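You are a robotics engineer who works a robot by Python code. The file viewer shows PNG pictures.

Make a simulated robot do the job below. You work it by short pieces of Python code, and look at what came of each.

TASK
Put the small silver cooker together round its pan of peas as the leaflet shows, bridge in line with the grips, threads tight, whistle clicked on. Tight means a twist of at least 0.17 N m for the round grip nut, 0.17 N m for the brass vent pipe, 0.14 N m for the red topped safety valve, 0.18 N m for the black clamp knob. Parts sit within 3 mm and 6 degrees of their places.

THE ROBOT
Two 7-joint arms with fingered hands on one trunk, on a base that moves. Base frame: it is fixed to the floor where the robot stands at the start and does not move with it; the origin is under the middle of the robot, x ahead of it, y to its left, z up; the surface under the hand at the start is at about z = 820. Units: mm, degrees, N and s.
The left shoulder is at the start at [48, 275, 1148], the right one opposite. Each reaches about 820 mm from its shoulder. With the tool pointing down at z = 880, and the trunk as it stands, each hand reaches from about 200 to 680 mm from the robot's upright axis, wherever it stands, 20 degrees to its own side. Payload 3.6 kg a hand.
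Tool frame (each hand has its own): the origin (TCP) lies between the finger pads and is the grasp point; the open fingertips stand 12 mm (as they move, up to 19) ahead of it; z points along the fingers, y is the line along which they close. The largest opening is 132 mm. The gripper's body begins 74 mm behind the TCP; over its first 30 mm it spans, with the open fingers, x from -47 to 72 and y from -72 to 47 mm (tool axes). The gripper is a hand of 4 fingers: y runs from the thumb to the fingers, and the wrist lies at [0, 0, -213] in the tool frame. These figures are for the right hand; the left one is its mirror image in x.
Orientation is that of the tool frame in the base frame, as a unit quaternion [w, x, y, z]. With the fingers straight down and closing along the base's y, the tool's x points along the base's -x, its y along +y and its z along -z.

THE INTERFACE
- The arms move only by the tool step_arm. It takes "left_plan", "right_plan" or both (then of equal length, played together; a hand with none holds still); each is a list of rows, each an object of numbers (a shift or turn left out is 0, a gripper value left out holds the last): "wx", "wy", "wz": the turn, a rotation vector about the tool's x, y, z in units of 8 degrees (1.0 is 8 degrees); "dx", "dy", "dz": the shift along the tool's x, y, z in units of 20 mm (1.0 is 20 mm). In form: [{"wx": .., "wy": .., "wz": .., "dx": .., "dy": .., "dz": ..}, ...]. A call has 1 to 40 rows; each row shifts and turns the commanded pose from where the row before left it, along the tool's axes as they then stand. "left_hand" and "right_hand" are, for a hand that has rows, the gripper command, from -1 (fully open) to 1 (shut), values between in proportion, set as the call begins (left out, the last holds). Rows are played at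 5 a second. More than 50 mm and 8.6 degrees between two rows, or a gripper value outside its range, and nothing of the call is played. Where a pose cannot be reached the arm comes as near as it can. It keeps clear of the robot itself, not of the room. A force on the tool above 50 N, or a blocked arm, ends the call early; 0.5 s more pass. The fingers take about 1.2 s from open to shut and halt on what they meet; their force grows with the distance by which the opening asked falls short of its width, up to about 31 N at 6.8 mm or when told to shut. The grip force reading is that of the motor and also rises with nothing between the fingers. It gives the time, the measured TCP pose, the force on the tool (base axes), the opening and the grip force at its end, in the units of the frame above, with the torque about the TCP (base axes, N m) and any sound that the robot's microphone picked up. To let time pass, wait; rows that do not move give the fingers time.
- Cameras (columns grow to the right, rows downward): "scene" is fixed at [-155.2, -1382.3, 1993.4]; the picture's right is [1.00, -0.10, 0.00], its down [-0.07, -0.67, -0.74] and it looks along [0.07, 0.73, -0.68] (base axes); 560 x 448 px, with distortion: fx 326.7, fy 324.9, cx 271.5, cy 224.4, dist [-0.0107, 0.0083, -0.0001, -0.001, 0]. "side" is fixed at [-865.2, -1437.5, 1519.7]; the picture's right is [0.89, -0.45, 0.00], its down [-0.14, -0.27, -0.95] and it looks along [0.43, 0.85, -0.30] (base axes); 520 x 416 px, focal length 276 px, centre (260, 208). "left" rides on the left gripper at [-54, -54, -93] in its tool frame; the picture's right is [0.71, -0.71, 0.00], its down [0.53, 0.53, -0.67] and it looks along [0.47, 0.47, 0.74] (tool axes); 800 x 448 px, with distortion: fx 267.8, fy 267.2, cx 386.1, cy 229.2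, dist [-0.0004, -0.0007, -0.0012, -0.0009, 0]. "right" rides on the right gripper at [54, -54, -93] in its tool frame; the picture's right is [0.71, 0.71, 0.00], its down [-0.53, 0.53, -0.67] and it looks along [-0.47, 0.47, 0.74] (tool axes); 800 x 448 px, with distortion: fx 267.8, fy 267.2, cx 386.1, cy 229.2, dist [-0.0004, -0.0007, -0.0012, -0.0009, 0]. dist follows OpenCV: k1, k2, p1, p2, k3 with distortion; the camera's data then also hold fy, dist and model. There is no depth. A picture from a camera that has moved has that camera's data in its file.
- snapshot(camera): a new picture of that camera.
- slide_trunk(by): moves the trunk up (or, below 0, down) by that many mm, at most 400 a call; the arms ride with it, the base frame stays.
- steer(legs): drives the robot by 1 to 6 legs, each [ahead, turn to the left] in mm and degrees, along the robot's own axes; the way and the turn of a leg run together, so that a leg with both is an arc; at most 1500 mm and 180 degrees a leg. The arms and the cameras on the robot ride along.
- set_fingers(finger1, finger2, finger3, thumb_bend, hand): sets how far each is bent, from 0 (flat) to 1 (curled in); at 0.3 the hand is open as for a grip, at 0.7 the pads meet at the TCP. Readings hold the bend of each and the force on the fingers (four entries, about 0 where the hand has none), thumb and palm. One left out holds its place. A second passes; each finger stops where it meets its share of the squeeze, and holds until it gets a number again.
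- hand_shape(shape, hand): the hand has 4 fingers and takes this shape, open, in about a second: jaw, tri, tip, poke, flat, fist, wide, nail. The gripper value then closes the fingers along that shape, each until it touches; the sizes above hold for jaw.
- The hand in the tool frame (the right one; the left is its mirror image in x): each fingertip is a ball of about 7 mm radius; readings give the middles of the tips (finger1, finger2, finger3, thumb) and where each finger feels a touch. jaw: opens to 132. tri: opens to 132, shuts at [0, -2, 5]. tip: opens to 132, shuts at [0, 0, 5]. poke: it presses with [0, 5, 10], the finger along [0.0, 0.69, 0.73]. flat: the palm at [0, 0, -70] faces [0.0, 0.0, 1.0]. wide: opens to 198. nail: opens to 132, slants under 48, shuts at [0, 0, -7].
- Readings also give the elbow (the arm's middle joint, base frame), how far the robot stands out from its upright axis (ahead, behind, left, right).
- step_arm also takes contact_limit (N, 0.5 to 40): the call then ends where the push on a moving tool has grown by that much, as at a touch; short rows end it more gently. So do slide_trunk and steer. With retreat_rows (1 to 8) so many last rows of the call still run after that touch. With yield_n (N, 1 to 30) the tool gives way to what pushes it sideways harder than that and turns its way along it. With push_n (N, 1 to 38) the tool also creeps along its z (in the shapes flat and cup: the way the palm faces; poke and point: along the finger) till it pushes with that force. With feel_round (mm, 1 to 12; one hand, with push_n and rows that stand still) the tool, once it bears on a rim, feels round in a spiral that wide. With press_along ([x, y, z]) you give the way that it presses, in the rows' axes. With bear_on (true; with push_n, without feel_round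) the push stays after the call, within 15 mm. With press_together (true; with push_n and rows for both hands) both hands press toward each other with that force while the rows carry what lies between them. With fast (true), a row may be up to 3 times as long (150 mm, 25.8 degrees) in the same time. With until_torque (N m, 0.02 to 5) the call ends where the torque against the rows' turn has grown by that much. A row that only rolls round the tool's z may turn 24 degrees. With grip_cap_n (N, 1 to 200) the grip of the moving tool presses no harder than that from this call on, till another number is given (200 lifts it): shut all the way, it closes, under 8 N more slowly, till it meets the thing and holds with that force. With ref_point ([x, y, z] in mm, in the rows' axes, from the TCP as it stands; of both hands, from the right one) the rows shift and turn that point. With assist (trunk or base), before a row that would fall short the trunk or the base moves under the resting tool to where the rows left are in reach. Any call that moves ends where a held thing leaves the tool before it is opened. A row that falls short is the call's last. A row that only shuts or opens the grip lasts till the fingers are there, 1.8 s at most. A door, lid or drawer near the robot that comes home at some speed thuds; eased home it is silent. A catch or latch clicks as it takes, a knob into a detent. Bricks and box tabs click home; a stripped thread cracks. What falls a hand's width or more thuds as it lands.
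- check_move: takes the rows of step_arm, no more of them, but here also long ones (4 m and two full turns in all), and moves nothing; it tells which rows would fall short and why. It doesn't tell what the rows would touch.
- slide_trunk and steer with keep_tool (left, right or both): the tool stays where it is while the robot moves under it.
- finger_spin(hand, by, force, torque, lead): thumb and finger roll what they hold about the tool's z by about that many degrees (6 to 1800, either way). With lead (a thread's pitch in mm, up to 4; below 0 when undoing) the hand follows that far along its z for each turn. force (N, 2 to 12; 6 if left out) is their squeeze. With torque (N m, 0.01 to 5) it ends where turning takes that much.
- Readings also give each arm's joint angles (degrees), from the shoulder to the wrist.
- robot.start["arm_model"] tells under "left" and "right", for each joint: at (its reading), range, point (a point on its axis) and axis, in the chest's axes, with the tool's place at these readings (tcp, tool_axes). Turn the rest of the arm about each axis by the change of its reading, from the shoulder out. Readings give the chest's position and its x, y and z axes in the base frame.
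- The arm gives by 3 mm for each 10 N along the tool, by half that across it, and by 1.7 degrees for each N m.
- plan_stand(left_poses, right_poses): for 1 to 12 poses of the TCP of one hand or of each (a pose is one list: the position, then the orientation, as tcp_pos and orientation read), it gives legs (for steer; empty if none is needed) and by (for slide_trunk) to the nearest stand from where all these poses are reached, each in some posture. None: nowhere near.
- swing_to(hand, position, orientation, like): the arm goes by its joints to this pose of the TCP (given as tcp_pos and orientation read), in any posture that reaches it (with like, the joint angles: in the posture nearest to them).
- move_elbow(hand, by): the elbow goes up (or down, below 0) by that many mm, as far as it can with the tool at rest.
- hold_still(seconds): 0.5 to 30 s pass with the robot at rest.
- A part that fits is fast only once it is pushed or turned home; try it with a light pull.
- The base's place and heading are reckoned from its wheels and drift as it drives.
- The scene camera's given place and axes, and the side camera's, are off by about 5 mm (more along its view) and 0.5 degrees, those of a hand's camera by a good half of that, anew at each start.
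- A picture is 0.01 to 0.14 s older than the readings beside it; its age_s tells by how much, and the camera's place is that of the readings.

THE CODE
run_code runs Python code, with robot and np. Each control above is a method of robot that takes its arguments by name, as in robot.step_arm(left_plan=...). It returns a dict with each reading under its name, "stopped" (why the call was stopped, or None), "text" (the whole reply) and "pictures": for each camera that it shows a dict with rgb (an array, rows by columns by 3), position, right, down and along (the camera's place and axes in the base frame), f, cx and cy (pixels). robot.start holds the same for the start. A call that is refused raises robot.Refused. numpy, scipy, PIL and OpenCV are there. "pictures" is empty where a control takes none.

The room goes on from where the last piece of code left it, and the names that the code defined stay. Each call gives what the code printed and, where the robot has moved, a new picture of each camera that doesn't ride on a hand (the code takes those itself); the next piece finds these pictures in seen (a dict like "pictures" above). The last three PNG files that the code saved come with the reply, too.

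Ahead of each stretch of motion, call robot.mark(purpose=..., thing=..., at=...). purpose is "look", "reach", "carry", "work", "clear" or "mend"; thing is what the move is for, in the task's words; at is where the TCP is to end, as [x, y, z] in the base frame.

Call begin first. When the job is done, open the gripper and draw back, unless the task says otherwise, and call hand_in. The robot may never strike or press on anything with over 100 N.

Request:
begin()

```text
The code runs in /workdir/runs/start0.
time_s: 0.0
left_tcp_pos: [417.5, 34.3, 1155.8]
left_orientation: [0.0, 0.0, 1.0, 0.0]
left_force: [0.9, -0.3, 0.6]
left_torque: [0.02, -0.02, 0.0]
left_width: 132.0
left_grip_force: 0.0
left_shape: jaw
left_bend: [0.3, 0.3, 0.3, 0.3]
left_finger forces: [0.0, 0.1, 0.1, 0.0, 0.0, 0.0]
left_fingertips: [[-73.5, -0.4, 5.2], [0.1, 73.2, 4.7], [73.4, -0.9, 4.5], [0.6, -73.3, 5.2]]
left_joint angles: [108.2, 31.1, -56.9, 81.5, -72.8, 111.1, -10.5]
left_elbow: [339.6, 291.9, 1258.6]
right_tcp_pos: [425.3, -360.6, 1126.6]
right_orientation: [-0.002, 0.0, 1.0, 0.0]
right_force: [-0.5, -0.3, -1.0]
right_torque: [-0.03, 0.02, -0.01]
right_width: 131.9
right_grip_force: 0.0
right_shape: jaw
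right_bend: [0.3, 0.3, 0.3, 0.3]
right_finger forces: [0.1, 0.0, 0.0, 0.1, 0.0, 0.0]
right_fingertips: [[71.5, -0.6, 4.8], [-0.3, 71.6, 5.6], [-72.1, -0.3, 5.2], [-0.9, -73.1, 4.8]]
right_joint angles: [83.8, 77.5, -46.1, 99.0, -73.5, 115.2, 136.1]
right_elbow: [224.1, -524.9, 1213.7]
trunk travel left (down, up): [-400.0, 276.0]
robot x, y, heading: [-1.2, -3.0, -0.0]
stands out: [505.0, 254.0, 359.0, 596.0]
chest position: [9.2, -0.4, 1123.5]
chest axes: [[0.9992, -0.0001, -0.0389], [0.0001, 1.0, 0.0], [0.0389, 0.0, 0.9992]]
at 0 s; pictures: scene, side
```

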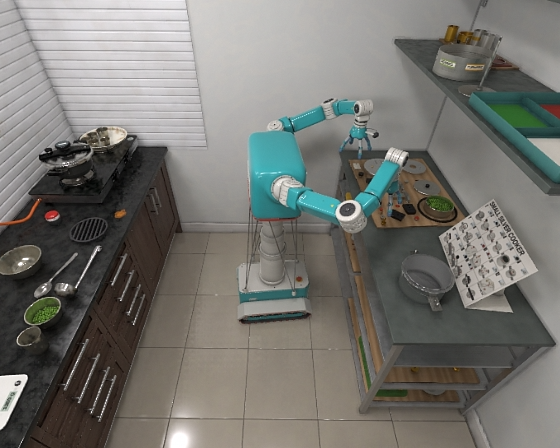

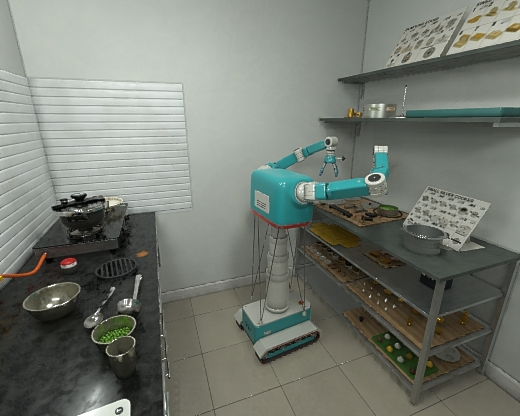

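```python
from PIL import Image
import cv2
print(robot.start.keys())
print(robot.start['arm_model'])
P={}
for c in ['left','right']:
    r=robot.snapshot(camera=c)
    p=r['pictures'][c]; P[c]=p
    print({k:v for k,v in p.items() if k!='rgb'})
    Image.fromarray(p['rgb']).resize((1600,896),Image.LANCZOS).save(f'{c}0.png')
s=robot.start['pictures']['scene']
print({k:v for k,v in s.items() if k!='rgb'})
Image.fromarray(s['rgb']).crop((330,130,560,330)).resize((1380,1200),Image.LANCZOS).save('sc0.png')
```

```text
dict_keys(['stopped', 'text', 'time_s', 'left_tcp_pos', 'left_orientation', 'left_force', 'left_torque', 'left_width', 'left_grip_force', 'left_shape', 'left_bend', 'left_finger forces', 'left_fingertips', 'left_joint angles', 'left_elbow', 'right_tcp_pos', 'right_orientation', 'right_force', 'right_torque', 'right_width', 'right_grip_force', 'right_shape', 'right_bend', 'right_finger forces', 'right_fingertips', 'right_joint angles', 'right_elbow', 'trunk travel left (down, up)', 'robot x, y, heading', 'stands out', 'chest position', 'chest axes', 'pictures', 'arm_model'])
{'left': {'at': [108.22, 31.09, -56.87, 81.47, -72.84, 111.08, -10.53], 'range': [[-66.0, 170.0], [-23.0, 147.0], [-147.0, 147.0], [2.0, 144.0], [-164.0, 164.0], [-115.0, 115.0], [-172.0, 172.0]], 'point': [[18.9, 214.6, 1.5], [38.0, 274.9, 26.7], [124.2, 288.0, 60.6], [326.1, 290.8, 148.8], [367.0, 214.4, 191.6], [397.7, 34.8, 263.3], [399.8, 34.8, 208.3]], 'axis': [[0.0003, -0.9554, -0.2955], [-0.3135, -0.2807, 0.9072], [-0.9217, -0.1399, -0.3618], [0.3874, -0.2839, -0.8771], [-0.1565, 0.9174, -0.366], [0.9824, 0.1828, 0.0383], [-0.0389, 0.0001, 0.9992]], 'slides': [False, False, False, False, False, False, False], 'tcp': [406.0, 34.8, 50.5], 'tool_axes': [[-0.9992, -0.0002, -0.0389], [-0.0002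, 1.0, -0.0001], [0.0389, -0.0001, -0.9992]]}, 'right': {'at': [83.77, 77.49, -46.1, 99.04, -73.5, 115.22, 136.09], 'range': [[-66.0, 170.0], [-23.0, 147.0], [-147.0, 147.0], [2.0, 144.0], [-164.0, 164.0], [-115.0, 115.0], [-172.0, 172.0]], 'point': [[18.9, -214.5, 1.5], [38.9, -277.3, 18.6], [84.9, -356.4, 37.9], [212.8, -525.8, 97.1], [286.5, -487.8, 146.8], [406.1, -360.3, 235.0], [408.3, -360.2, 180.0]], 'axis': [[-0.0003, -0.9553, 0.2956], [-0.1076, -0.2938, -0.9498], [0.4924, -0.8457, 0.2059], [-0.5214, -0.0972, 0.8478], [0.6109, 0.6511, 0.4504], [-0.7193, 0.6941, -0.0278], [0.0388, 0.0002, -0.9992]], 'slides': [False, False, False, False, False, False, False], 'tcp': [414.4, -360.2, 22.2], 'tool_axes': [[-0.9992, 0.0008, -0.0388], [0.0008, 1.0, 0.0003], [0.0388, 0.0002, -0.9992]]}}
{'position': array([ 472.3,  -19.8, 1248.3]), 'right': array([-0.7076, -0.7066,  0.0018]), 'down': array([-0.5245,  0.5271,  0.6686]), 'along': array([-0.4734,  0.4721, -0.7436]), 'f': 267.8, 'cx': 386.1, 'cy': 229.2, 'fy': 267.2, 'dist': array([-0.0004, -0.0007, -0.0012, -0.0009,  0.    ]), 'model': 'radial', 'age_s': 0.05}
{'position': array([ 371.1, -414.5, 1220. ]), 'right': array([-0.7072,  0.707 ,  0.0013]), 'down': array([0.5268, 0.5256, 0.6681]), 'along': array([ 0.4716,  0.4731, -0.7442]), 'f': 267.8, 'cx': 386.1, 'cy': 229.2, 'fy': 267.2, 'dist': array([-0.0004, -0.0007, -0.0012, -0.0009,  0.    ]), 'model': 'radial', 'age_s': 0.048}
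{'position': array([ -155.2, -1382.3,  1993.4]), 'right': array([ 0.9952, -0.0981,  0.    ]), 'down': array([-0.0665, -0.6739, -0.7359]), 'along': array([ 0.0722,  0.7323, -0.6771]), 'f': 326.7, 'cx': 271.5, 'cy': 224.4, 'fy': 324.9, 'dist': array([-0.0107,  0.0083, -0.0001, -0.001 ,  0.    ]), 'model': 'radial', 'age_s': 0.042}
at 0 s; pictures: left0.png, right0.png, sc0.png
```

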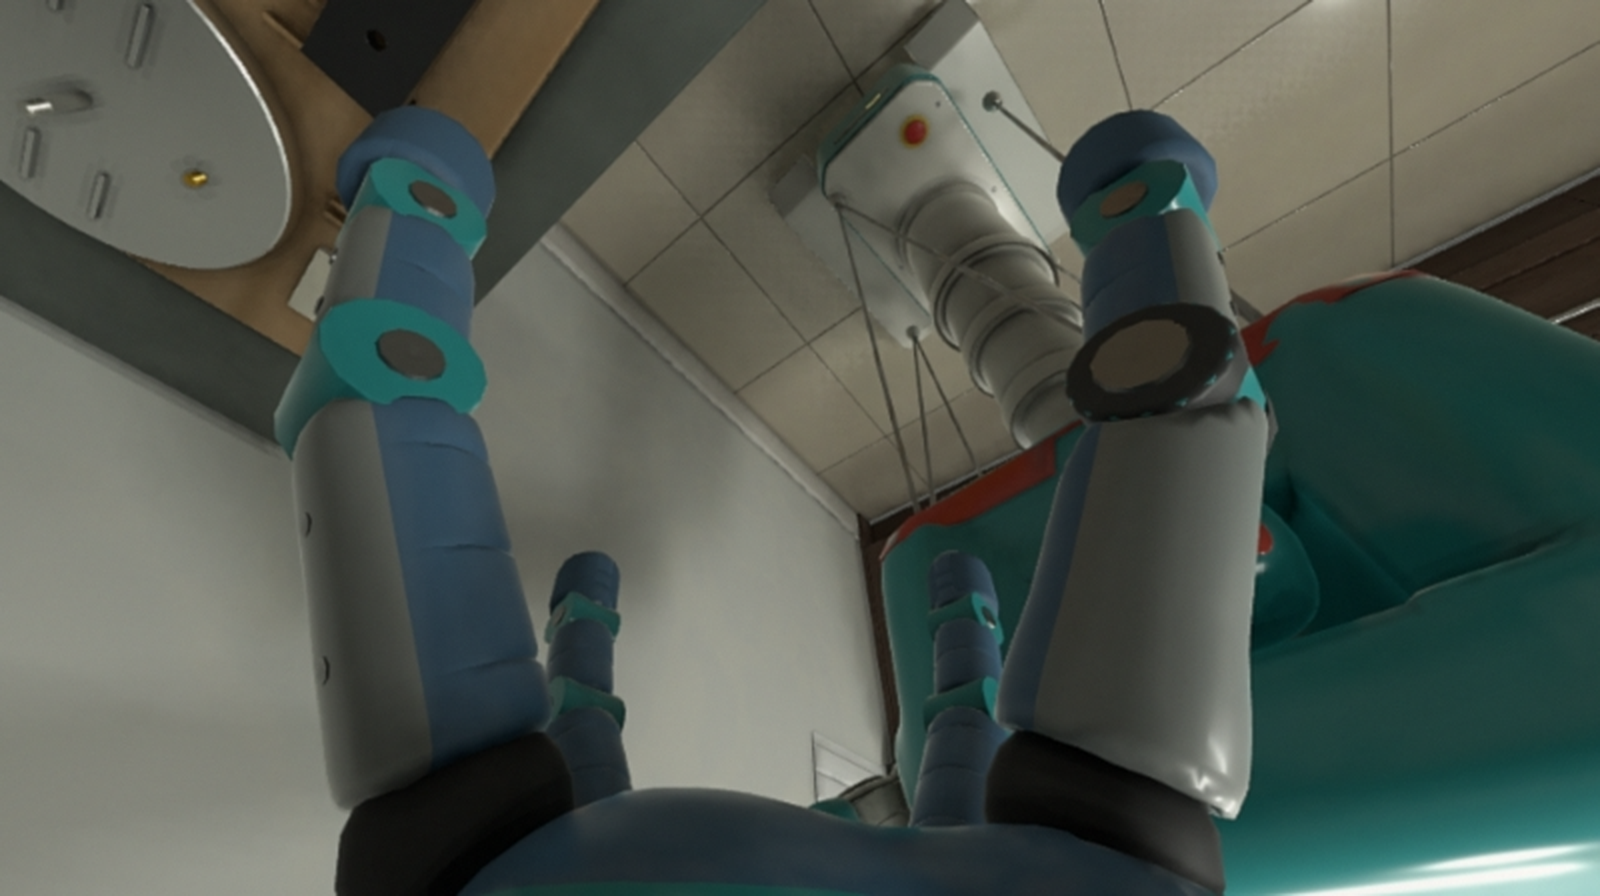

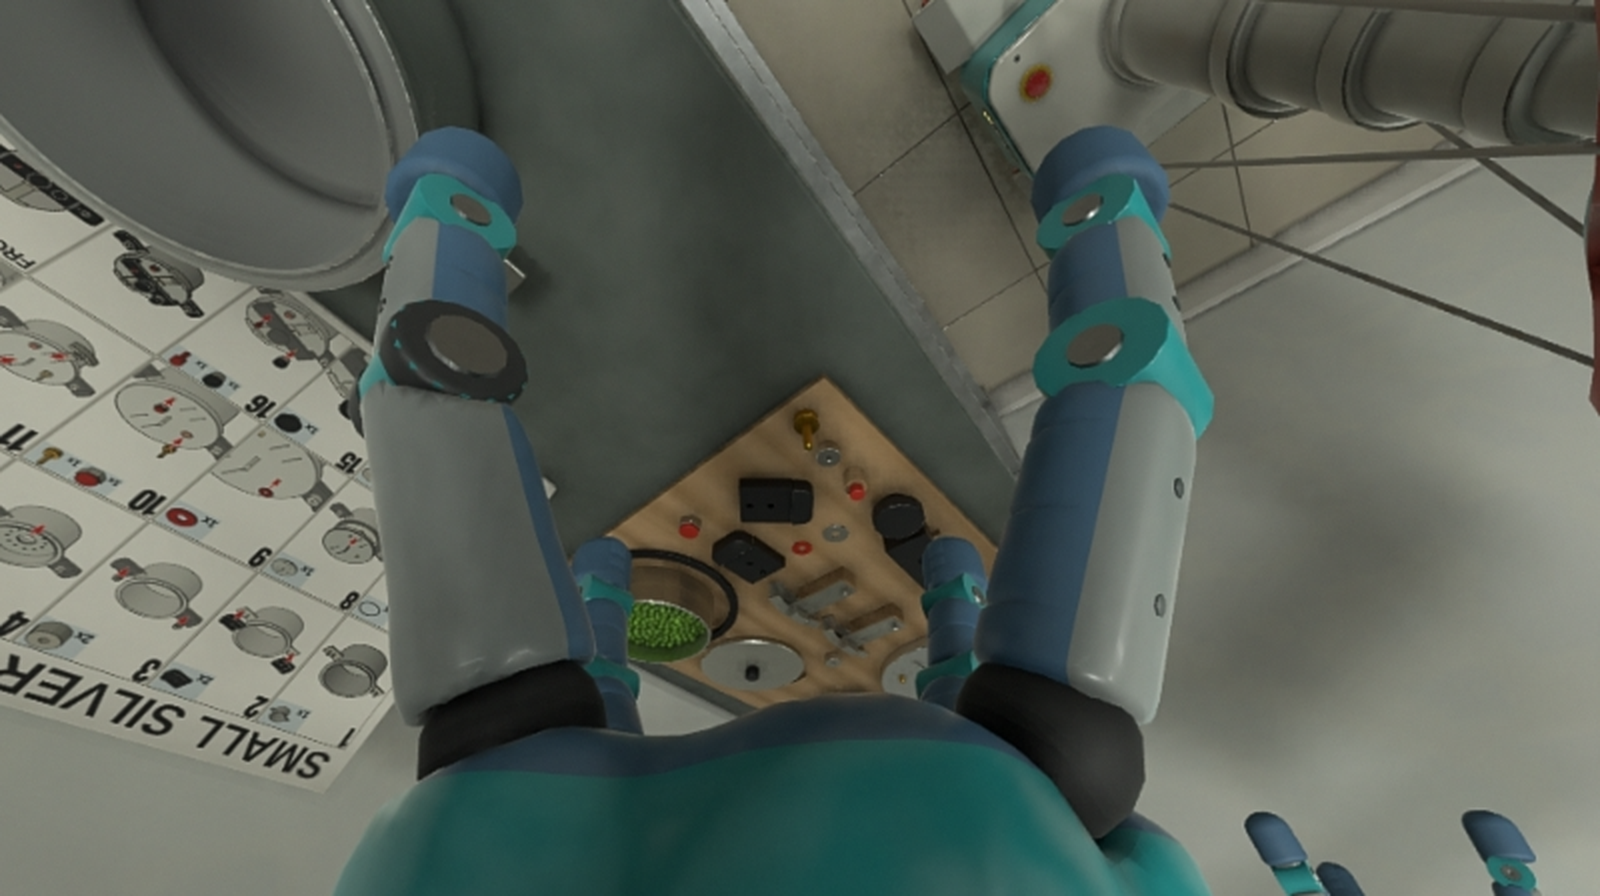

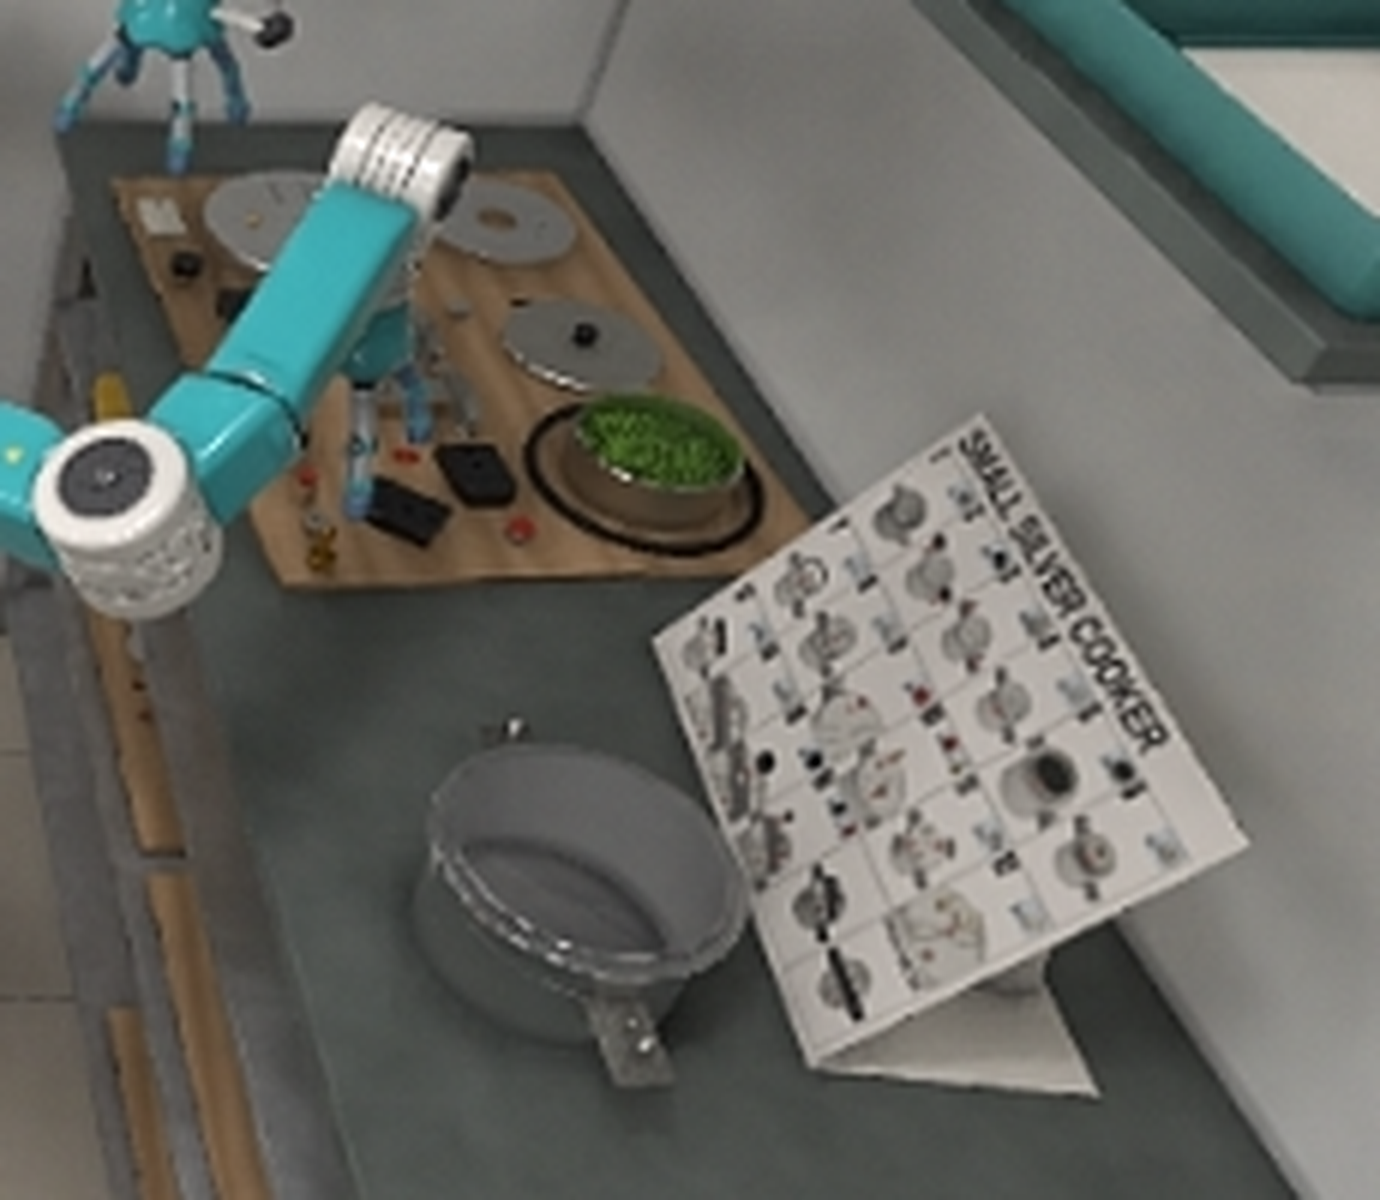

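```python
lib = r'''
import numpy as np, cv2, pickle
from PIL import Image, ImageDraw
from scipy.spatial.transform import Rotation as Rot, Slerp
np.set_printoptions(precision=2,suppress=True,linewidth=160)
def K_(p): return np.array([[p['f'],0,p['cx']],[0,p.get('fy',p['f']),p['cy']],[0,0,1.]])
def D_(p): return np.array(p.get('dist',np.zeros(5)),float)
def Rc_(p):
    M=np.array([p['right'],p['down'],p['along']],float).T
    u,s,vt=np.linalg.svd(M); return u@vt
def ray(p,uv):
    n=cv2.undistortPoints(np.array([[uv]],float),K_(p),D_(p))[0,0]
    d=Rc_(p)@np.array([n[0],n[1],1.]); return np.array(p['position'],float),d/np.linalg.norm(d)
def onz(p,uv,z):
    o,d=ray(p,uv); return o+d*(z-o[2])/d[2]
def proj(p,X):
    X=np.atleast_2d(np.array(X,float)); Xc=(X-np.array(p['position']))@Rc_(p)
    x=Xc[:,0]/Xc[:,2]; y=Xc[:,1]/Xc[:,2]; k1,k2,p1,p2,k3=D_(p); r2=x*x+y*y
    f=1+k1*r2+k2*r2*r2+k3*r2**3
    xd=x*f+2*p1*x*y+p2*(r2+2*x*x); yd=y*f+p1*(r2+2*y*y)+2*p2*x*y
    uv=np.stack([p['f']*xd+p['cx'],p.get('fy',p['f'])*yd+p['cy']],1)
    uv[Xc[:,2]<=1]=-1e4
    return uv
def tri(*obs):
    A=np.zeros((3,3));b=np.zeros(3);rs=[]
    for p,uv in obs:
        o,d=ray(p,uv);M=np.eye(3)-np.outer(d,d);A+=M;b+=M@o;rs.append((o,M))
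    X=np.linalg.solve(A,b); return X,[round(float(np.linalg.norm(M@(X-o))),2) for o,M in rs]
def warp_plane(p,O,U,V,w,h,s,interp=cv2.INTER_CUBIC):
    # picture of the plane O+u*U+v*V, u to the right, v down, s px per mm
    uu,vv=np.meshgrid(np.arange(int(w*s))/s,np.arange(int(h*s))/s)
    X=np.array(O,float)+uu[...,None]*np.array(U,float)+vv[...,None]*np.array(V,float)
    uv=proj(p,X.reshape(-1,3)).reshape(uu.shape+(2,)).astype(np.float32)
    return cv2.remap(p['rgb'],uv[...,0],uv[...,1],interp)
def top(p,x0,x1,y0,y1,z,s=3,grid=20,name=None,gain=1.0,gamma=1.0):
    # seen from above: base x up, base y to the left
    im=warp_plane(p,[x1,y1,z],[0,-1,0],[-1,0,0],y1-y0,x1-x0,s)
    im=(np.clip(im/255.*gain,0,1)**gamma*255).astype(np.uint8)
    if grid:
        for x in np.arange(np.ceil(x0/grid)*grid,x1+.1,grid):
            v=int(round((x1-x)*s)); cv2.putText(im,str(int(x)),(2,v+4),0,0.4,(255,255,0),1)
            for y in np.arange(np.ceil(y0/grid)*grid,y1+.1,grid):
                u=int(round((y1-y)*s)); cv2.drawMarker(im,(u,v),(0,255,255),cv2.MARKER_CROSS,5,1)
        for y in np.arange(np.ceil(y0/grid)*grid,y1+.1,grid):
            u=int(round((y1-y)*s)); cv2.putText(im,str(int(y)),(u-14,12),0,0.4,(255,255,0),1)
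    if name: Image.fromarray(im).save(name)
    return im
def crop(p,x0,y0,x1,y1,s,name=None,gain=1.0,gamma=1.0,ticks=10,pts=None):
    M=np.array([[s,0,-x0*s],[0,s,-y0*s]],float)
    im=cv2.warpAffine(p['rgb'],M,(int((x1-x0)*s),int((y1-y0)*s)),flags=cv2.INTER_CUBIC)
    im=(np.clip(im/255.*gain,0,1)**gamma*255).astype(np.uint8)
    if ticks:
        for x in range(int(np.ceil(x0/ticks)*ticks),int(x1),ticks):
            u=int((x-x0)*s); cv2.line(im,(u,0),(u,6),(255,255,0),1); cv2.putText(im,str(x),(u-10,18),0,0.35,(255,255,0),1)
        for y in range(int(np.ceil(y0/ticks)*ticks),int(y1),ticks):
            v=int((y-y0)*s); cv2.line(im,(0,v),(6,v),(255,255,0),1); cv2.putText(im,str(y),(8,v+4),0,0.35,(255,255,0),1)
    if pts is not None:
        for q in np.atleast_2d(pts):
            if abs(q[0])<5000 and abs(q[1])<5000: cv2.circle(im,(int(round((q[0]-x0)*s)),int(round((q[1]-y0)*s))),1,(255,0,255),-1)
    if name: Image.fromarray(im).save(name)
    return im
def q2R(q): return Rot.from_quat([q[1],q[2],q[3],q[0]]).as_matrix()
def R2q(R):
    q=Rot.from_matrix(R).as_quat(); return [float(q[3]),float(q[0]),float(q[1]),float(q[2])]
def Rz(a): return Rot.from_euler('z',a,degrees=True).as_matrix()
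def Ry(a): return Rot.from_euler('y',a,degrees=True).as_matrix()
def Rx(a): return Rot.from_euler('x',a,degrees=True).as_matrix()
R0=np.diag([-1.,1,-1])
def down(yaw): return Rz(yaw)@R0
def circ(c,r,n=72):
    a=np.linspace(0,2*np.pi,n,endpoint=False); return np.array(c,float)+np.stack([r*np.cos(a),r*np.sin(a),0*a],1)
'''
open('lib.py','w').write(lib); exec(lib)
S0=robot.start['pictures']['scene']; D0=robot.start['pictures']['side']
crop(D0,300,170,520,300,6,'side0.png',ticks=10)
crop(S0,330,130,560,330,6,'sc0.png',ticks=10)
```

```text
at 0 s; pictures: side0.png, sc0.png
```

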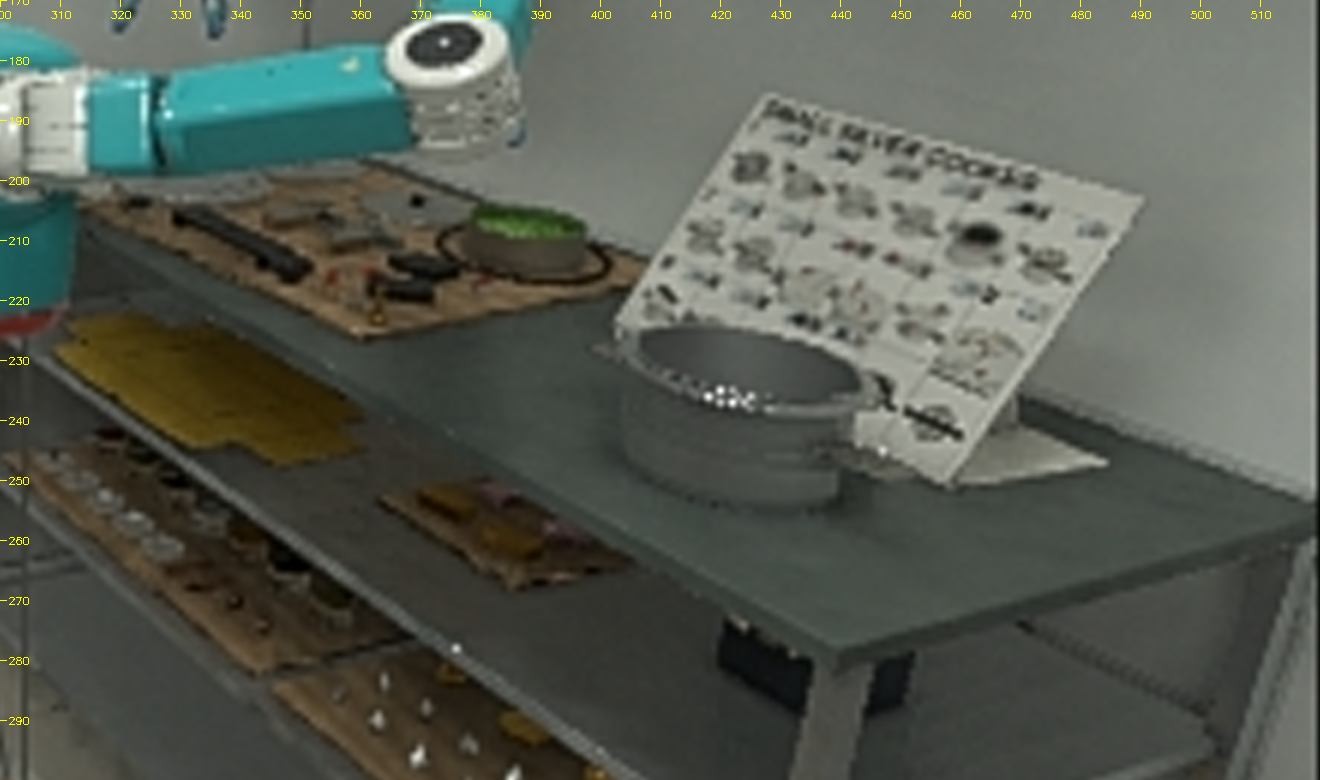

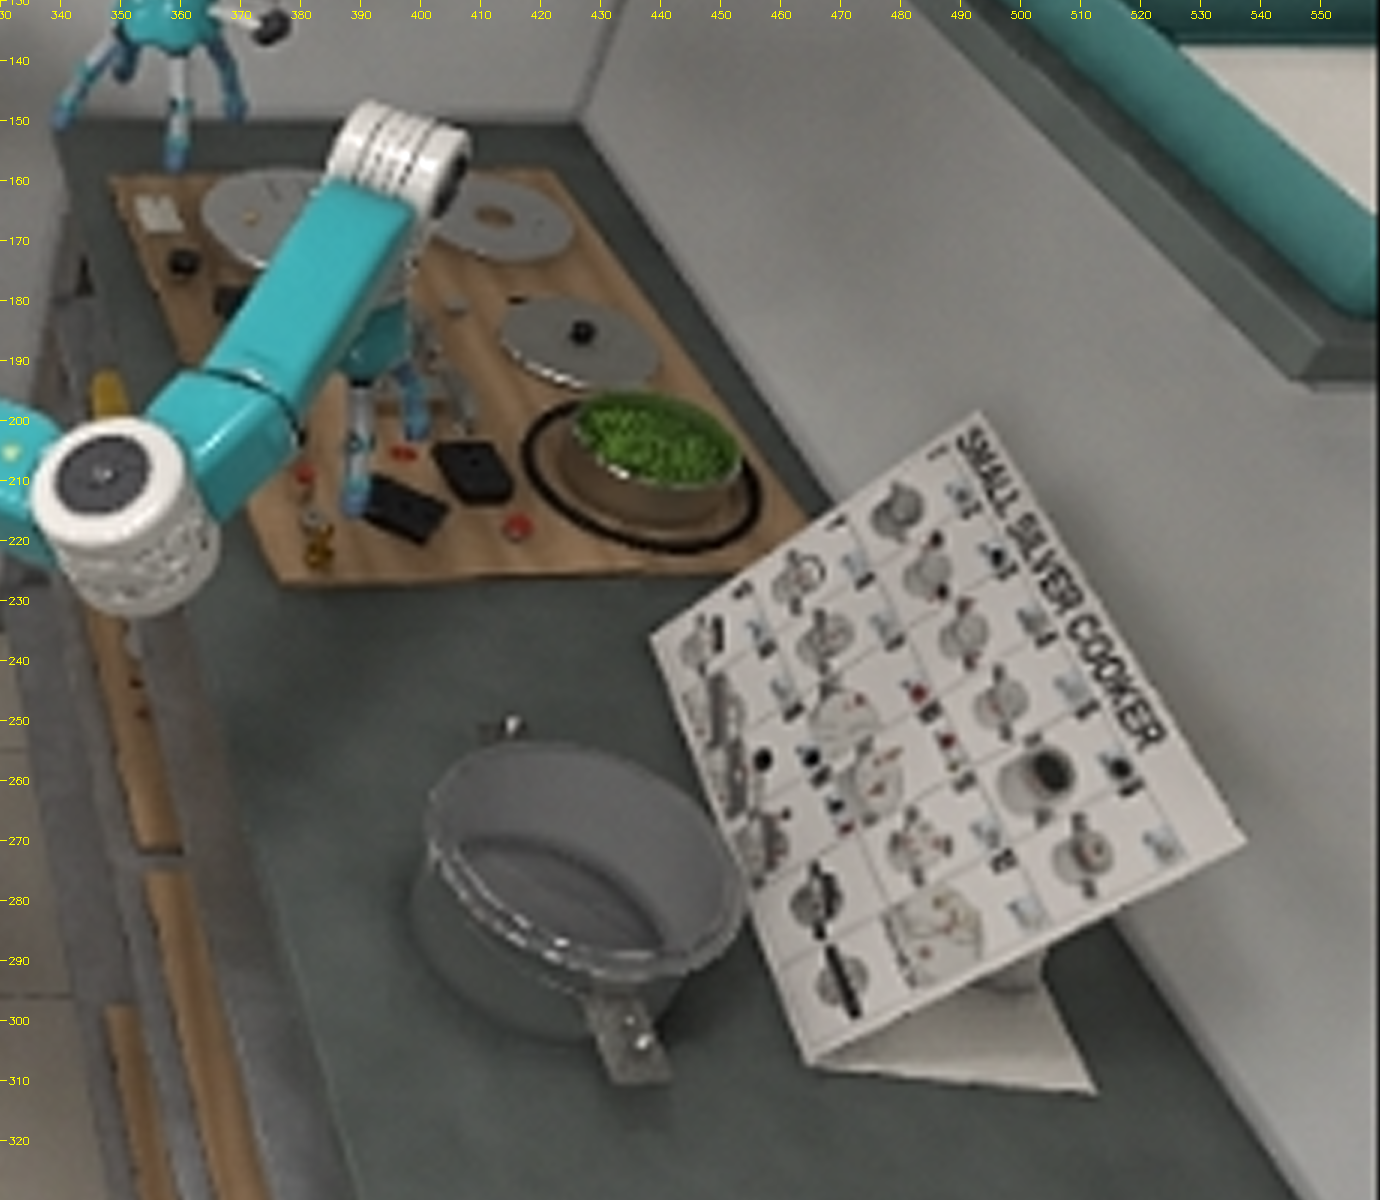

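```python
def c6s(u,v): return (330+u/6,130+v/6)
def c6d(u,v): return (300+u/6,170+v/6)
TL=tri((S0,c6s(978,410)),(D0,c6d(763,93)))
TR=tri((S0,c6s(1248,840)),(D0,c6d(1145,198)))
BR=tri((S0,c6s(808,1064)),(D0,c6d(948,487)))
BL=tri((S0,c6s(650,638)),(D0,c6d(612,325)))
print(TL,TR,BR,BL)
print('TL w right',tri((S0,c6s(978,410)),(D0,c6d(763,93)),(P['right'],(325/2,793/2))))
print('board corner',tri((S0,c6s(282,584)),(D0,c6d(362,336)),(P['right'],(824/2,377/2))))
print('table corner', tri((S0,(392,343)),(D0,c6d(835,652))))
tl,tr,br,bl=TL[0],TR[0],BR[0],BL[0]
U=(tr-tl+br-bl)/2; V=(bl-tl+br-tr)/2; w=np.linalg.norm(U);h=np.linalg.norm(V);print(w,h,U/w,V/h)
Image.fromarray(warp_plane(P['right'],tl,U/w,V/h,w,h,3.5)).save('l1.png')
top(S0,250,850,-850,400,825,s=1.3,grid=50,name='t1.png')
top(P['right'],250,850,-850,400,825,s=1.3,grid=50,name='t2.png')
```

```text
(array([ 939.78, -333.93, 1098.99]), [4.88, 4.88]) (array([ 852.43, -739.9 , 1098.81]), [4.22, 4.22]) (array([ 707.98, -709.34,  837.17]), [3.31, 3.31]) (array([ 797.35, -298.23,  836.49]), [3.7, 3.7])
TL w right (array([ 949.1 , -326.31, 1091.11]), [3.77, 8.17, 6.04])
board corner (array([ 512.56, -203.36,  838.16]), [4.13, 6.99, 5.18])
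table corner (array([ 355.76, -826.04,  830.23]), [4.06, 4.06])
417.9882809862682 300.5889879298721 [-0.21 -0.98  0.  ] [-0.48  0.11 -0.87]
at 0 s; pictures: l1.png, t1.png, t2.png
```

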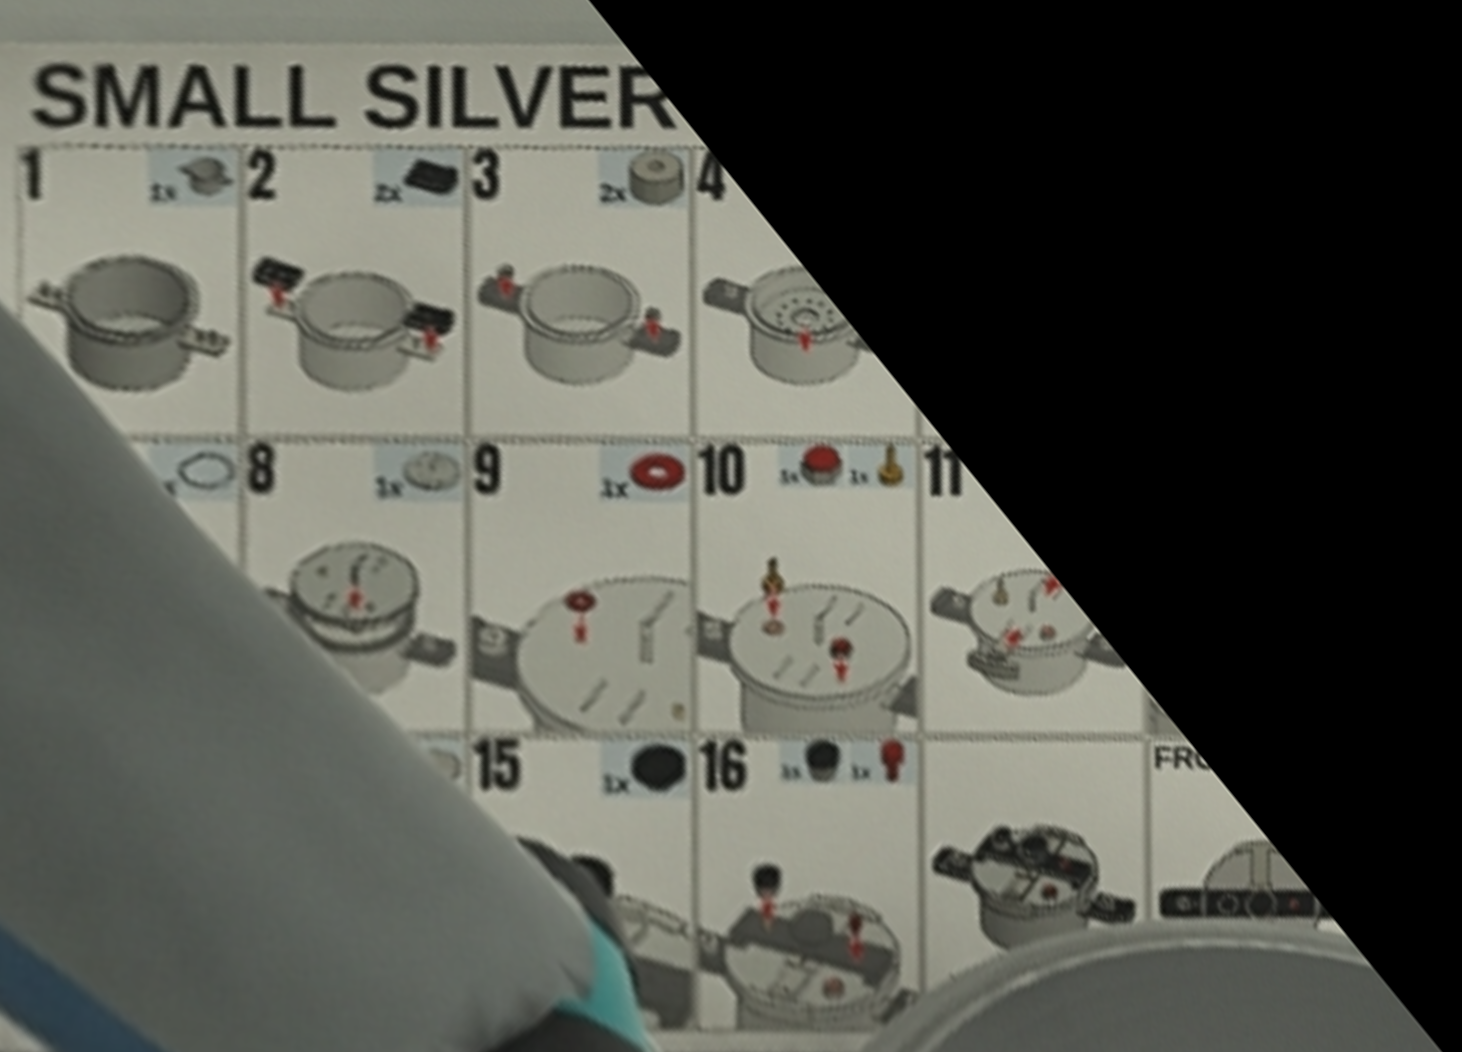

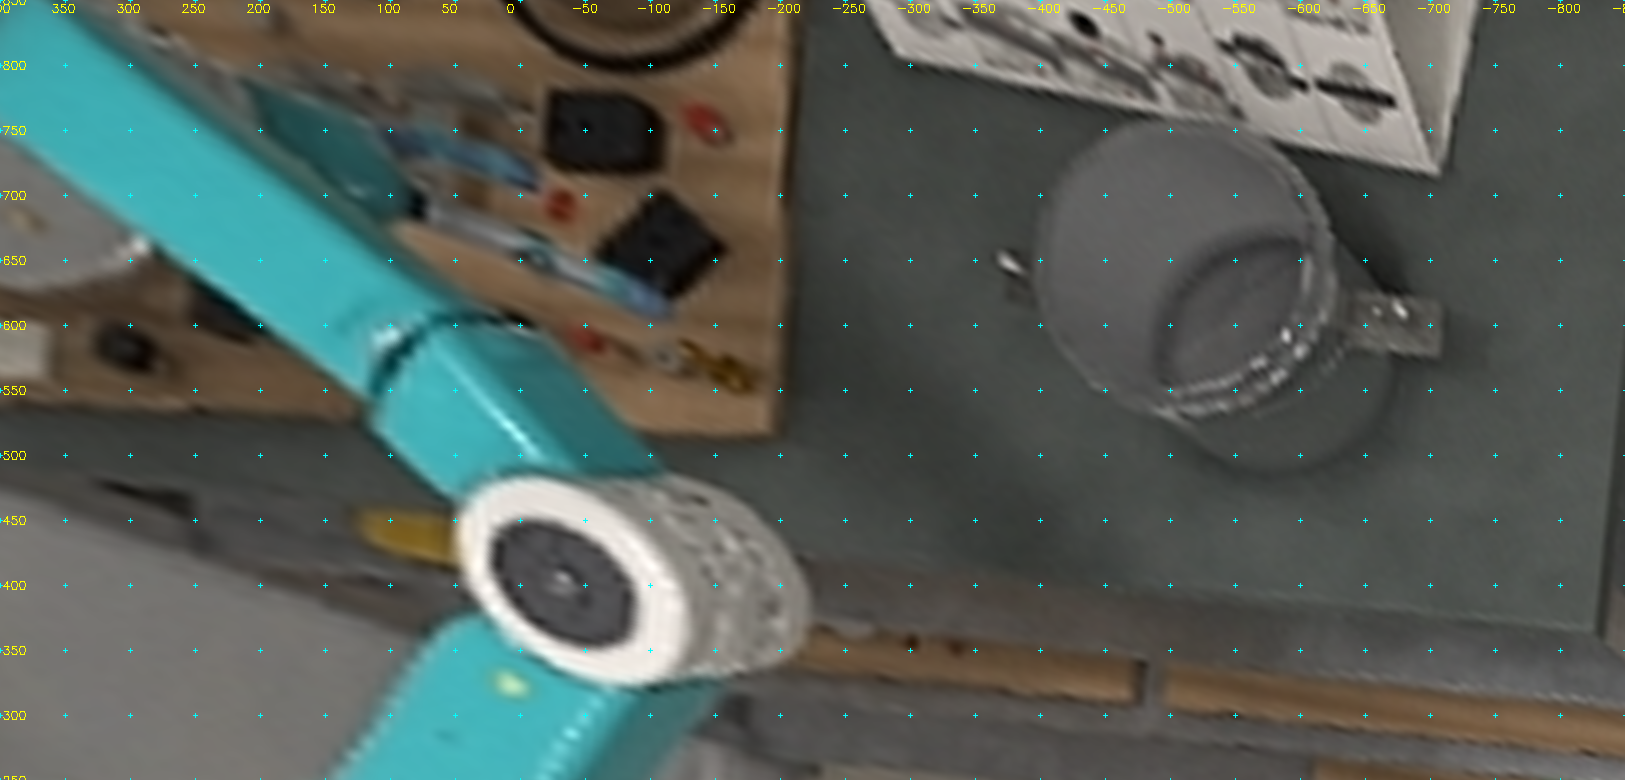

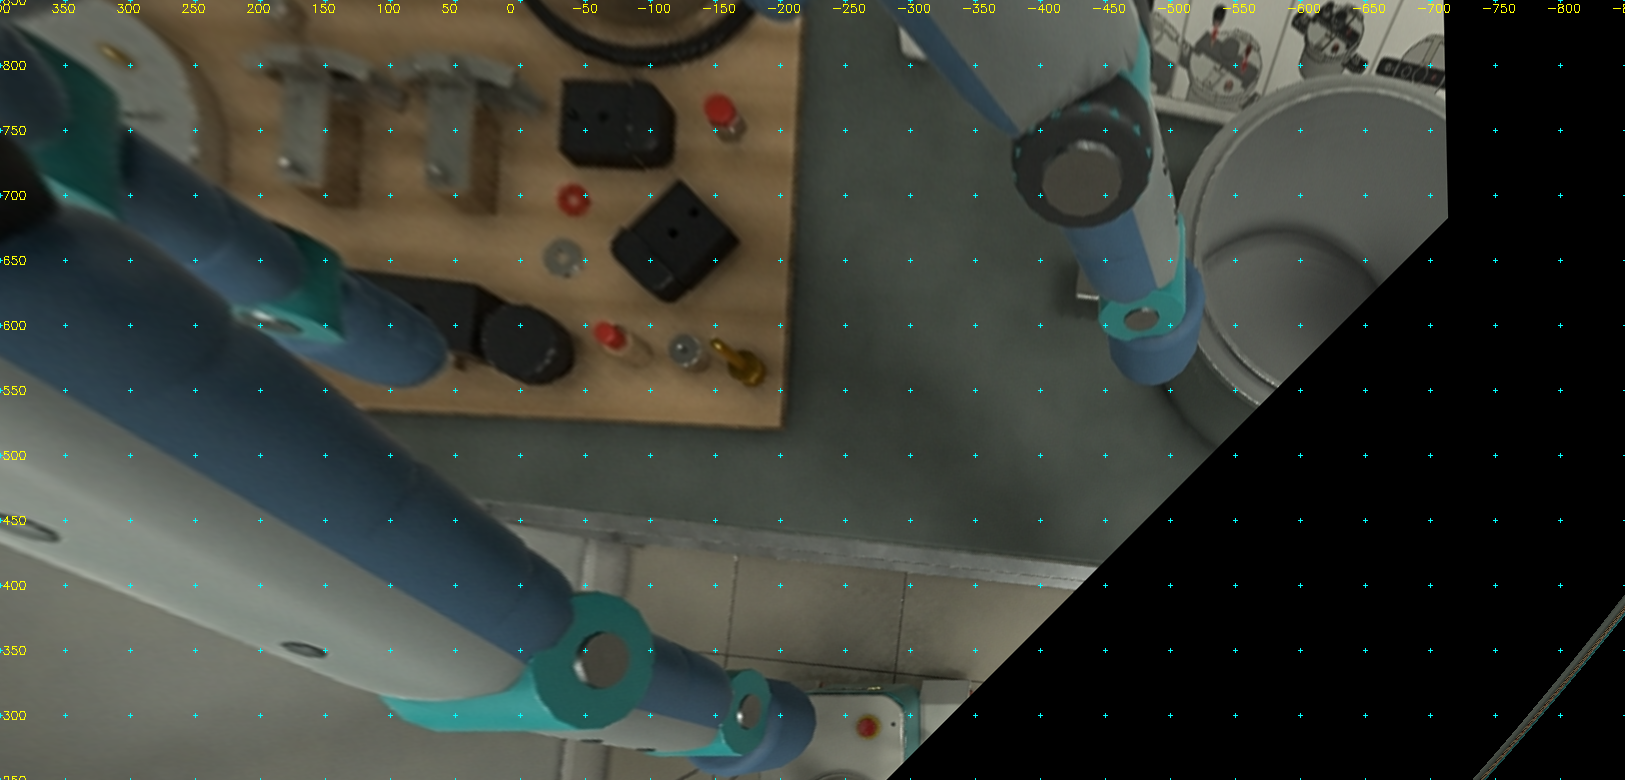

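```python
import time
lib2=r'''
from scipy.optimize import least_squares
from scipy.interpolate import CubicSpline, PchipInterpolator
AM=robot.start['arm_model']
try: ST
except NameError:
    ST=dict(robot.start); PICS={}
def upd(r):
    for k,v in r.items():
        if k not in('pictures','text'): ST[k]=v
    return r
def pose(h): return np.array(ST[h+'_tcp_pos'],float), q2R(ST[h+'_orientation'])
def yawof(R): 
    M=R@R0.T; return float(np.degrees(np.arctan2(M[1,0]-M[0,1],M[0,0]+M[1,1])))
def rep(r=None,hs=('left','right'),full=False):
    if r is not None: print('stopped:',r.get('stopped'),'t',r.get('time_s'))
    if isinstance(hs,str): hs=(hs,)
    for h in hs:
        p,R=pose(h)
        print(h,'p',p,'yaw %.1f'%yawof(R),'z',R[:,2].round(3).tolist(),'F',ST[h+'_force'],'T',ST[h+'_torque'],'w',ST[h+'_width'],'g',ST[h+'_grip_force'],ST[h+'_shape'],'ff',ST[h+'_finger forces'],'q',ST[h+'_joint angles'])
    if r is not None:
        known=set(robot.start.keys())
        for k,v in r.items():
            if k not in known: print('  ',k,':',v)
        if full: print(r['text'])
def fk(h,q,chest=None):
    m=AM[h]; R=np.eye(3); t=np.zeros(3); pts=[]
    for i in range(7):
        a=np.array(m['axis'][i]); a=a/np.linalg.norm(a); c=np.array(m['point'][i])
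        pts.append(R@c+t)
        Ri=Rot.from_rotvec(a*np.radians(q[i]-m['at'][i])).as_matrix()
        t=t+R@(c-Ri@c); R=R@Ri
    p=R@np.array(m['tcp'])+t; Rt=R@np.array(m['tool_axes']).T
    cp,cR=chest if chest is not None else (np.array(ST['chest position']),np.array(ST['chest axes']).T)
    return cp+cR@p,cR@Rt,[cp+cR@x for x in pts]
def ik(h,p,R,q0=None,chest=None,wreg=0.02):
    q0=np.array(ST[h+'_joint angles'] if q0 is None else q0,float); rg=np.array(AM[h]['range'])
    q0=np.clip(q0,rg[:,0]+.5,rg[:,1]-.5)
    def f(q):
        a,b,_=fk(h,q,chest); return np.r_[a-p,200*Rot.from_matrix(b@R.T).as_rotvec(),wreg*(q-q0)]
    s=least_squares(f,q0,bounds=(rg[:,0],rg[:,1])); e=f(s.x)
    return s.x,float(np.linalg.norm(e[:3])),float(np.degrees(np.linalg.norm(e[3:6])/200))
def rows_from(poses):
    out=[]
    for (p0,Ra),(p1,Rb) in zip(poses[:-1],poses[1:]):
        d=Ra.T@(p1-p0)/20; w=np.degrees(Rot.from_matrix(Ra.T@Rb).as_rotvec())/8
        out.append(dict(dx=float(d[0]),dy=float(d[1]),dz=float(d[2]),wx=float(w[0]),wy=float(w[1]),wz=float(w[2])))
    return out
def path(start,wps,v=42.,w=8.,n=None,blend=40.,ease=True,vend=None):
    # flowing path through via poses; corners are rounded by `blend` mm
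    pts=[start]+[(np.array(p,float),(R if R is not None else None)) for p,R in wps]
    for i in range(1,len(pts)):
        if pts[i][1] is None: pts[i]=(pts[i][0],pts[i-1][1])
    Ps=[pts[0][0]];Rs=[pts[0][1]]
    def lerp(a,b,t): 
        rv=Rot.from_matrix(a[1].T@b[1]).as_rotvec(); return (a[0]+(b[0]-a[0])*t, a[1]@Rot.from_rotvec(rv*t).as_matrix())
    cur=pts[0]
    for i in range(1,len(pts)):
        a,b=pts[i-1],pts[i]
        if i<len(pts)-1:
            c=pts[i+1]; L1=max(np.linalg.norm(b[0]-a[0]),1e-6);L2=max(np.linalg.norm(c[0]-b[0]),1e-6)
            bl=blend[i-1] if hasattr(blend,'__len__') else blend
            e=lerp(b,a,min(bl/L1,.5)); g=lerp(b,c,min(bl/L2,.5))
            for t in np.linspace(0,1,41)[1:]:
                x=lerp(cur,e,t);Ps.append(x[0]);Rs.append(x[1])
            for t in np.linspace(0,1,21)[1:]:
                x=lerp(lerp(e,b,t),lerp(b,g,t),t);Ps.append(x[0]);Rs.append(x[1])
            cur=g
        else:
            for t in np.linspace(0,1,41)[1:]:
                x=lerp(cur,b,t);Ps.append(x[0]);Rs.append(x[1])
    Ps=np.array(Ps);RR=Rot.from_matrix(np.array(Rs))
    ds=np.maximum(np.linalg.norm(np.diff(Ps,axis=0),axis=1)/v,np.degrees((RR[:-1].inv()*RR[1:]).magnitude())/w)+1e-7
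    s=np.r_[0,np.cumsum(ds)];T=s[-1]
    def prof(n):
        k=np.ones(n)
        if ease and n>=3: k[0]=.55;k[-1]=.4
        if ease and n>=6: k[-2]=.75
        return k
    if n is None:
        n=1
        while prof(n).sum()<T-1e-3: n+=1
    k=prof(n); ss=np.r_[0,np.cumsum(k)]/k.sum()*T; ss[-1]=T; ss=np.clip(ss,0,T)
    sl=Slerp(s,RR)
    return [(np.array([np.interp(x,s,Ps[:,j]) for j in range(3)]),sl(x).as_matrix()) for x in ss]
def go(h,wps,grip=None,v=42.,w=8.,blend=40.,check=False,start=None,ease=True,tail=0,**kw):
    ps=path(start or pose(h),wps,v,w,blend=blend,ease=ease); rows=rows_from(ps)+[dict(dx=0.)]*tail
    if check:
        print(len(rows),'rows'); 
        if len(rows)>40: rows=rows_from(path(start or pose(h),wps,v,w,n=40,blend=blend))
        return robot.check_move(**{h+'_plan':rows})
    r=None
    while rows:
        a={h+'_plan':rows[:40]}; rows=rows[40:]
        if grip is not None: a[h+'_hand']=float(grip)
        r=upd(robot.step_arm(**a,**kw))
        if r['stopped']: break
    return r
def go2(lw,rw,lg=None,rg=None,v=42.,w=8.,blend=40.,check=False,**kw):
    n=max(len(path(pose('left'),lw,v,w,blend=blend)),len(path(pose('right'),rw,v,w,blend=blend)))-1
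    if check: print(n,'rows'); n=min(n,40)
    L=rows_from(path(pose('left'),lw,v,w,n=n,blend=blend));Rr=rows_from(path(pose('right'),rw,v,w,n=n,blend=blend))
    if check: return robot.check_move(left_plan=L,right_plan=Rr)
    while L:
        a=dict(left_plan=L[:40],right_plan=Rr[:40]);L=L[40:];Rr=Rr[40:]
        if lg is not None:a['left_hand']=float(lg)
        if rg is not None:a['right_hand']=float(rg)
        r=upd(robot.step_arm(**a,**kw))
        if r['stopped']: break
    return r
def snap(c,name=None,save=True,s=2):
    r=robot.snapshot(camera=c); p=r['pictures'][c]
    if c in('left','right'): p['tcp']=pose(c)
    p['base']=list(ST['robot x, y, heading'])
    if name:
        PICS[name]=p; pickle.dump(p,open(name+'.pkl','wb'))
        if save: Image.fromarray(p['rgb']).resize((int(p['rgb'].shape[1]*s),int(p['rgb'].shape[0]*s)),Image.LANCZOS).save(name+'.png')
    return p
def campose(h,p,R):
    if h=='right': o=[54,-54,-93];M=np.array([[.7071,.7071,0],[-.526,.526,-.668],[-.4725,.4725,.744]])
    else: o=[-54,-54,-93];M=np.array([[.7071,-.7071,0],[.526,.526,-.668],[.4725,.4725,.744]])
    return dict(position=p+R@np.array(o),right=R@M[0],down=R@M[1],along=R@M[2],f=267.8,cx=386.1,cy=229.2)
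def mark(purpose,thing,at): robot.mark(purpose=purpose,thing=thing,at=[float(round(x,1)) for x in at])
def gv(wd): return float(np.clip(1-2*wd/132.,-1,1))
'''
open('lib2.py','w').write(lib2); exec(lib2)
print(fk('right',ST['right_joint angles'])[0], fk('left',ST['left_joint angles'])[0])
for yaw,tilt,p in [(-57,20,[640,-490,1080]),(-57,25,[650,-490,1090]),(-45,25,[650,-490,1090])]:
    R=Rz(-12)@Ry(-tilt)@Rz(12)@down(yaw)
    cp=campose('right',np.array(p,float),R)
    print(cp['position'],cp['along'],proj(cp,[tl,tr,br,bl]).round(0).tolist())
    print(ik('right',np.array(p,float),R))
    r=go('right',[(p,R)],check=True); print(r['text'])
```

```text
[ 424.25 -360.68 1129.82] [ 416.7    34.55 1157.89]
[ 538.69 -468.47 1141.27] [ 0.86 -0.18 -0.47] [[555.0, 334.0], [229.0, 334.0], [225.0, 95.0], [562.0, 96.0]]
(array([  87.29,   61.53,  -58.12,   47.29, -100.26,   88.29,  150.74]), 0.013939732037638757, 0.0031652980580915897)
9 rows
every row is in reach
right fingertips at the last pose, as now bent (base frame): [[604.0, -430.0, 1060.0], [698.0, -450.0, 1095.0], [677.0, -550.0, 1095.0], [582.0, -531.0, 1060.0]]
[ 543.86 -467.44 1142.01] [ 0.9  -0.19 -0.39] [[550.0, 307.0], [230.0, 307.0], [213.0, 60.0], [571.0, 61.0]]
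(array([  86.29,   63.02,  -56.71,   51.14, -102.14,   84.58,  152.88]), 0.011391927940878318, 0.002220891569678599)
10 rows
every row is in reach
right fingertips at the last pose, as now bent (base frame): [[616.0, -431.0, 1066.0], [707.0, -450.0, 1110.0], [685.0, -550.0, 1110.0], [594.0, -531.0, 1066.0]]
[ 542.03 -483.28 1142.72] [ 0.92 -0.05 -0.4 ] [[501.0, 323.0], [177.0, 285.0], [203.0, 14.0], [553.0, 102.0]]
(array([  86.47,   63.11,  -57.19,   51.15, -101.8 ,   84.41,  140.92]), 0.012677376534821792, 0.0024848576822327885)
8 rows
every row is in reach
right fingertips at the last pose, as now bent (base frame): [[605.0, -440.0, 1063.0], [698.0, -439.0, 1105.0], [696.0, -540.0, 1114.0], [603.0, -543.0, 1071.0]]
at 0 s; pictures: scene, side
```

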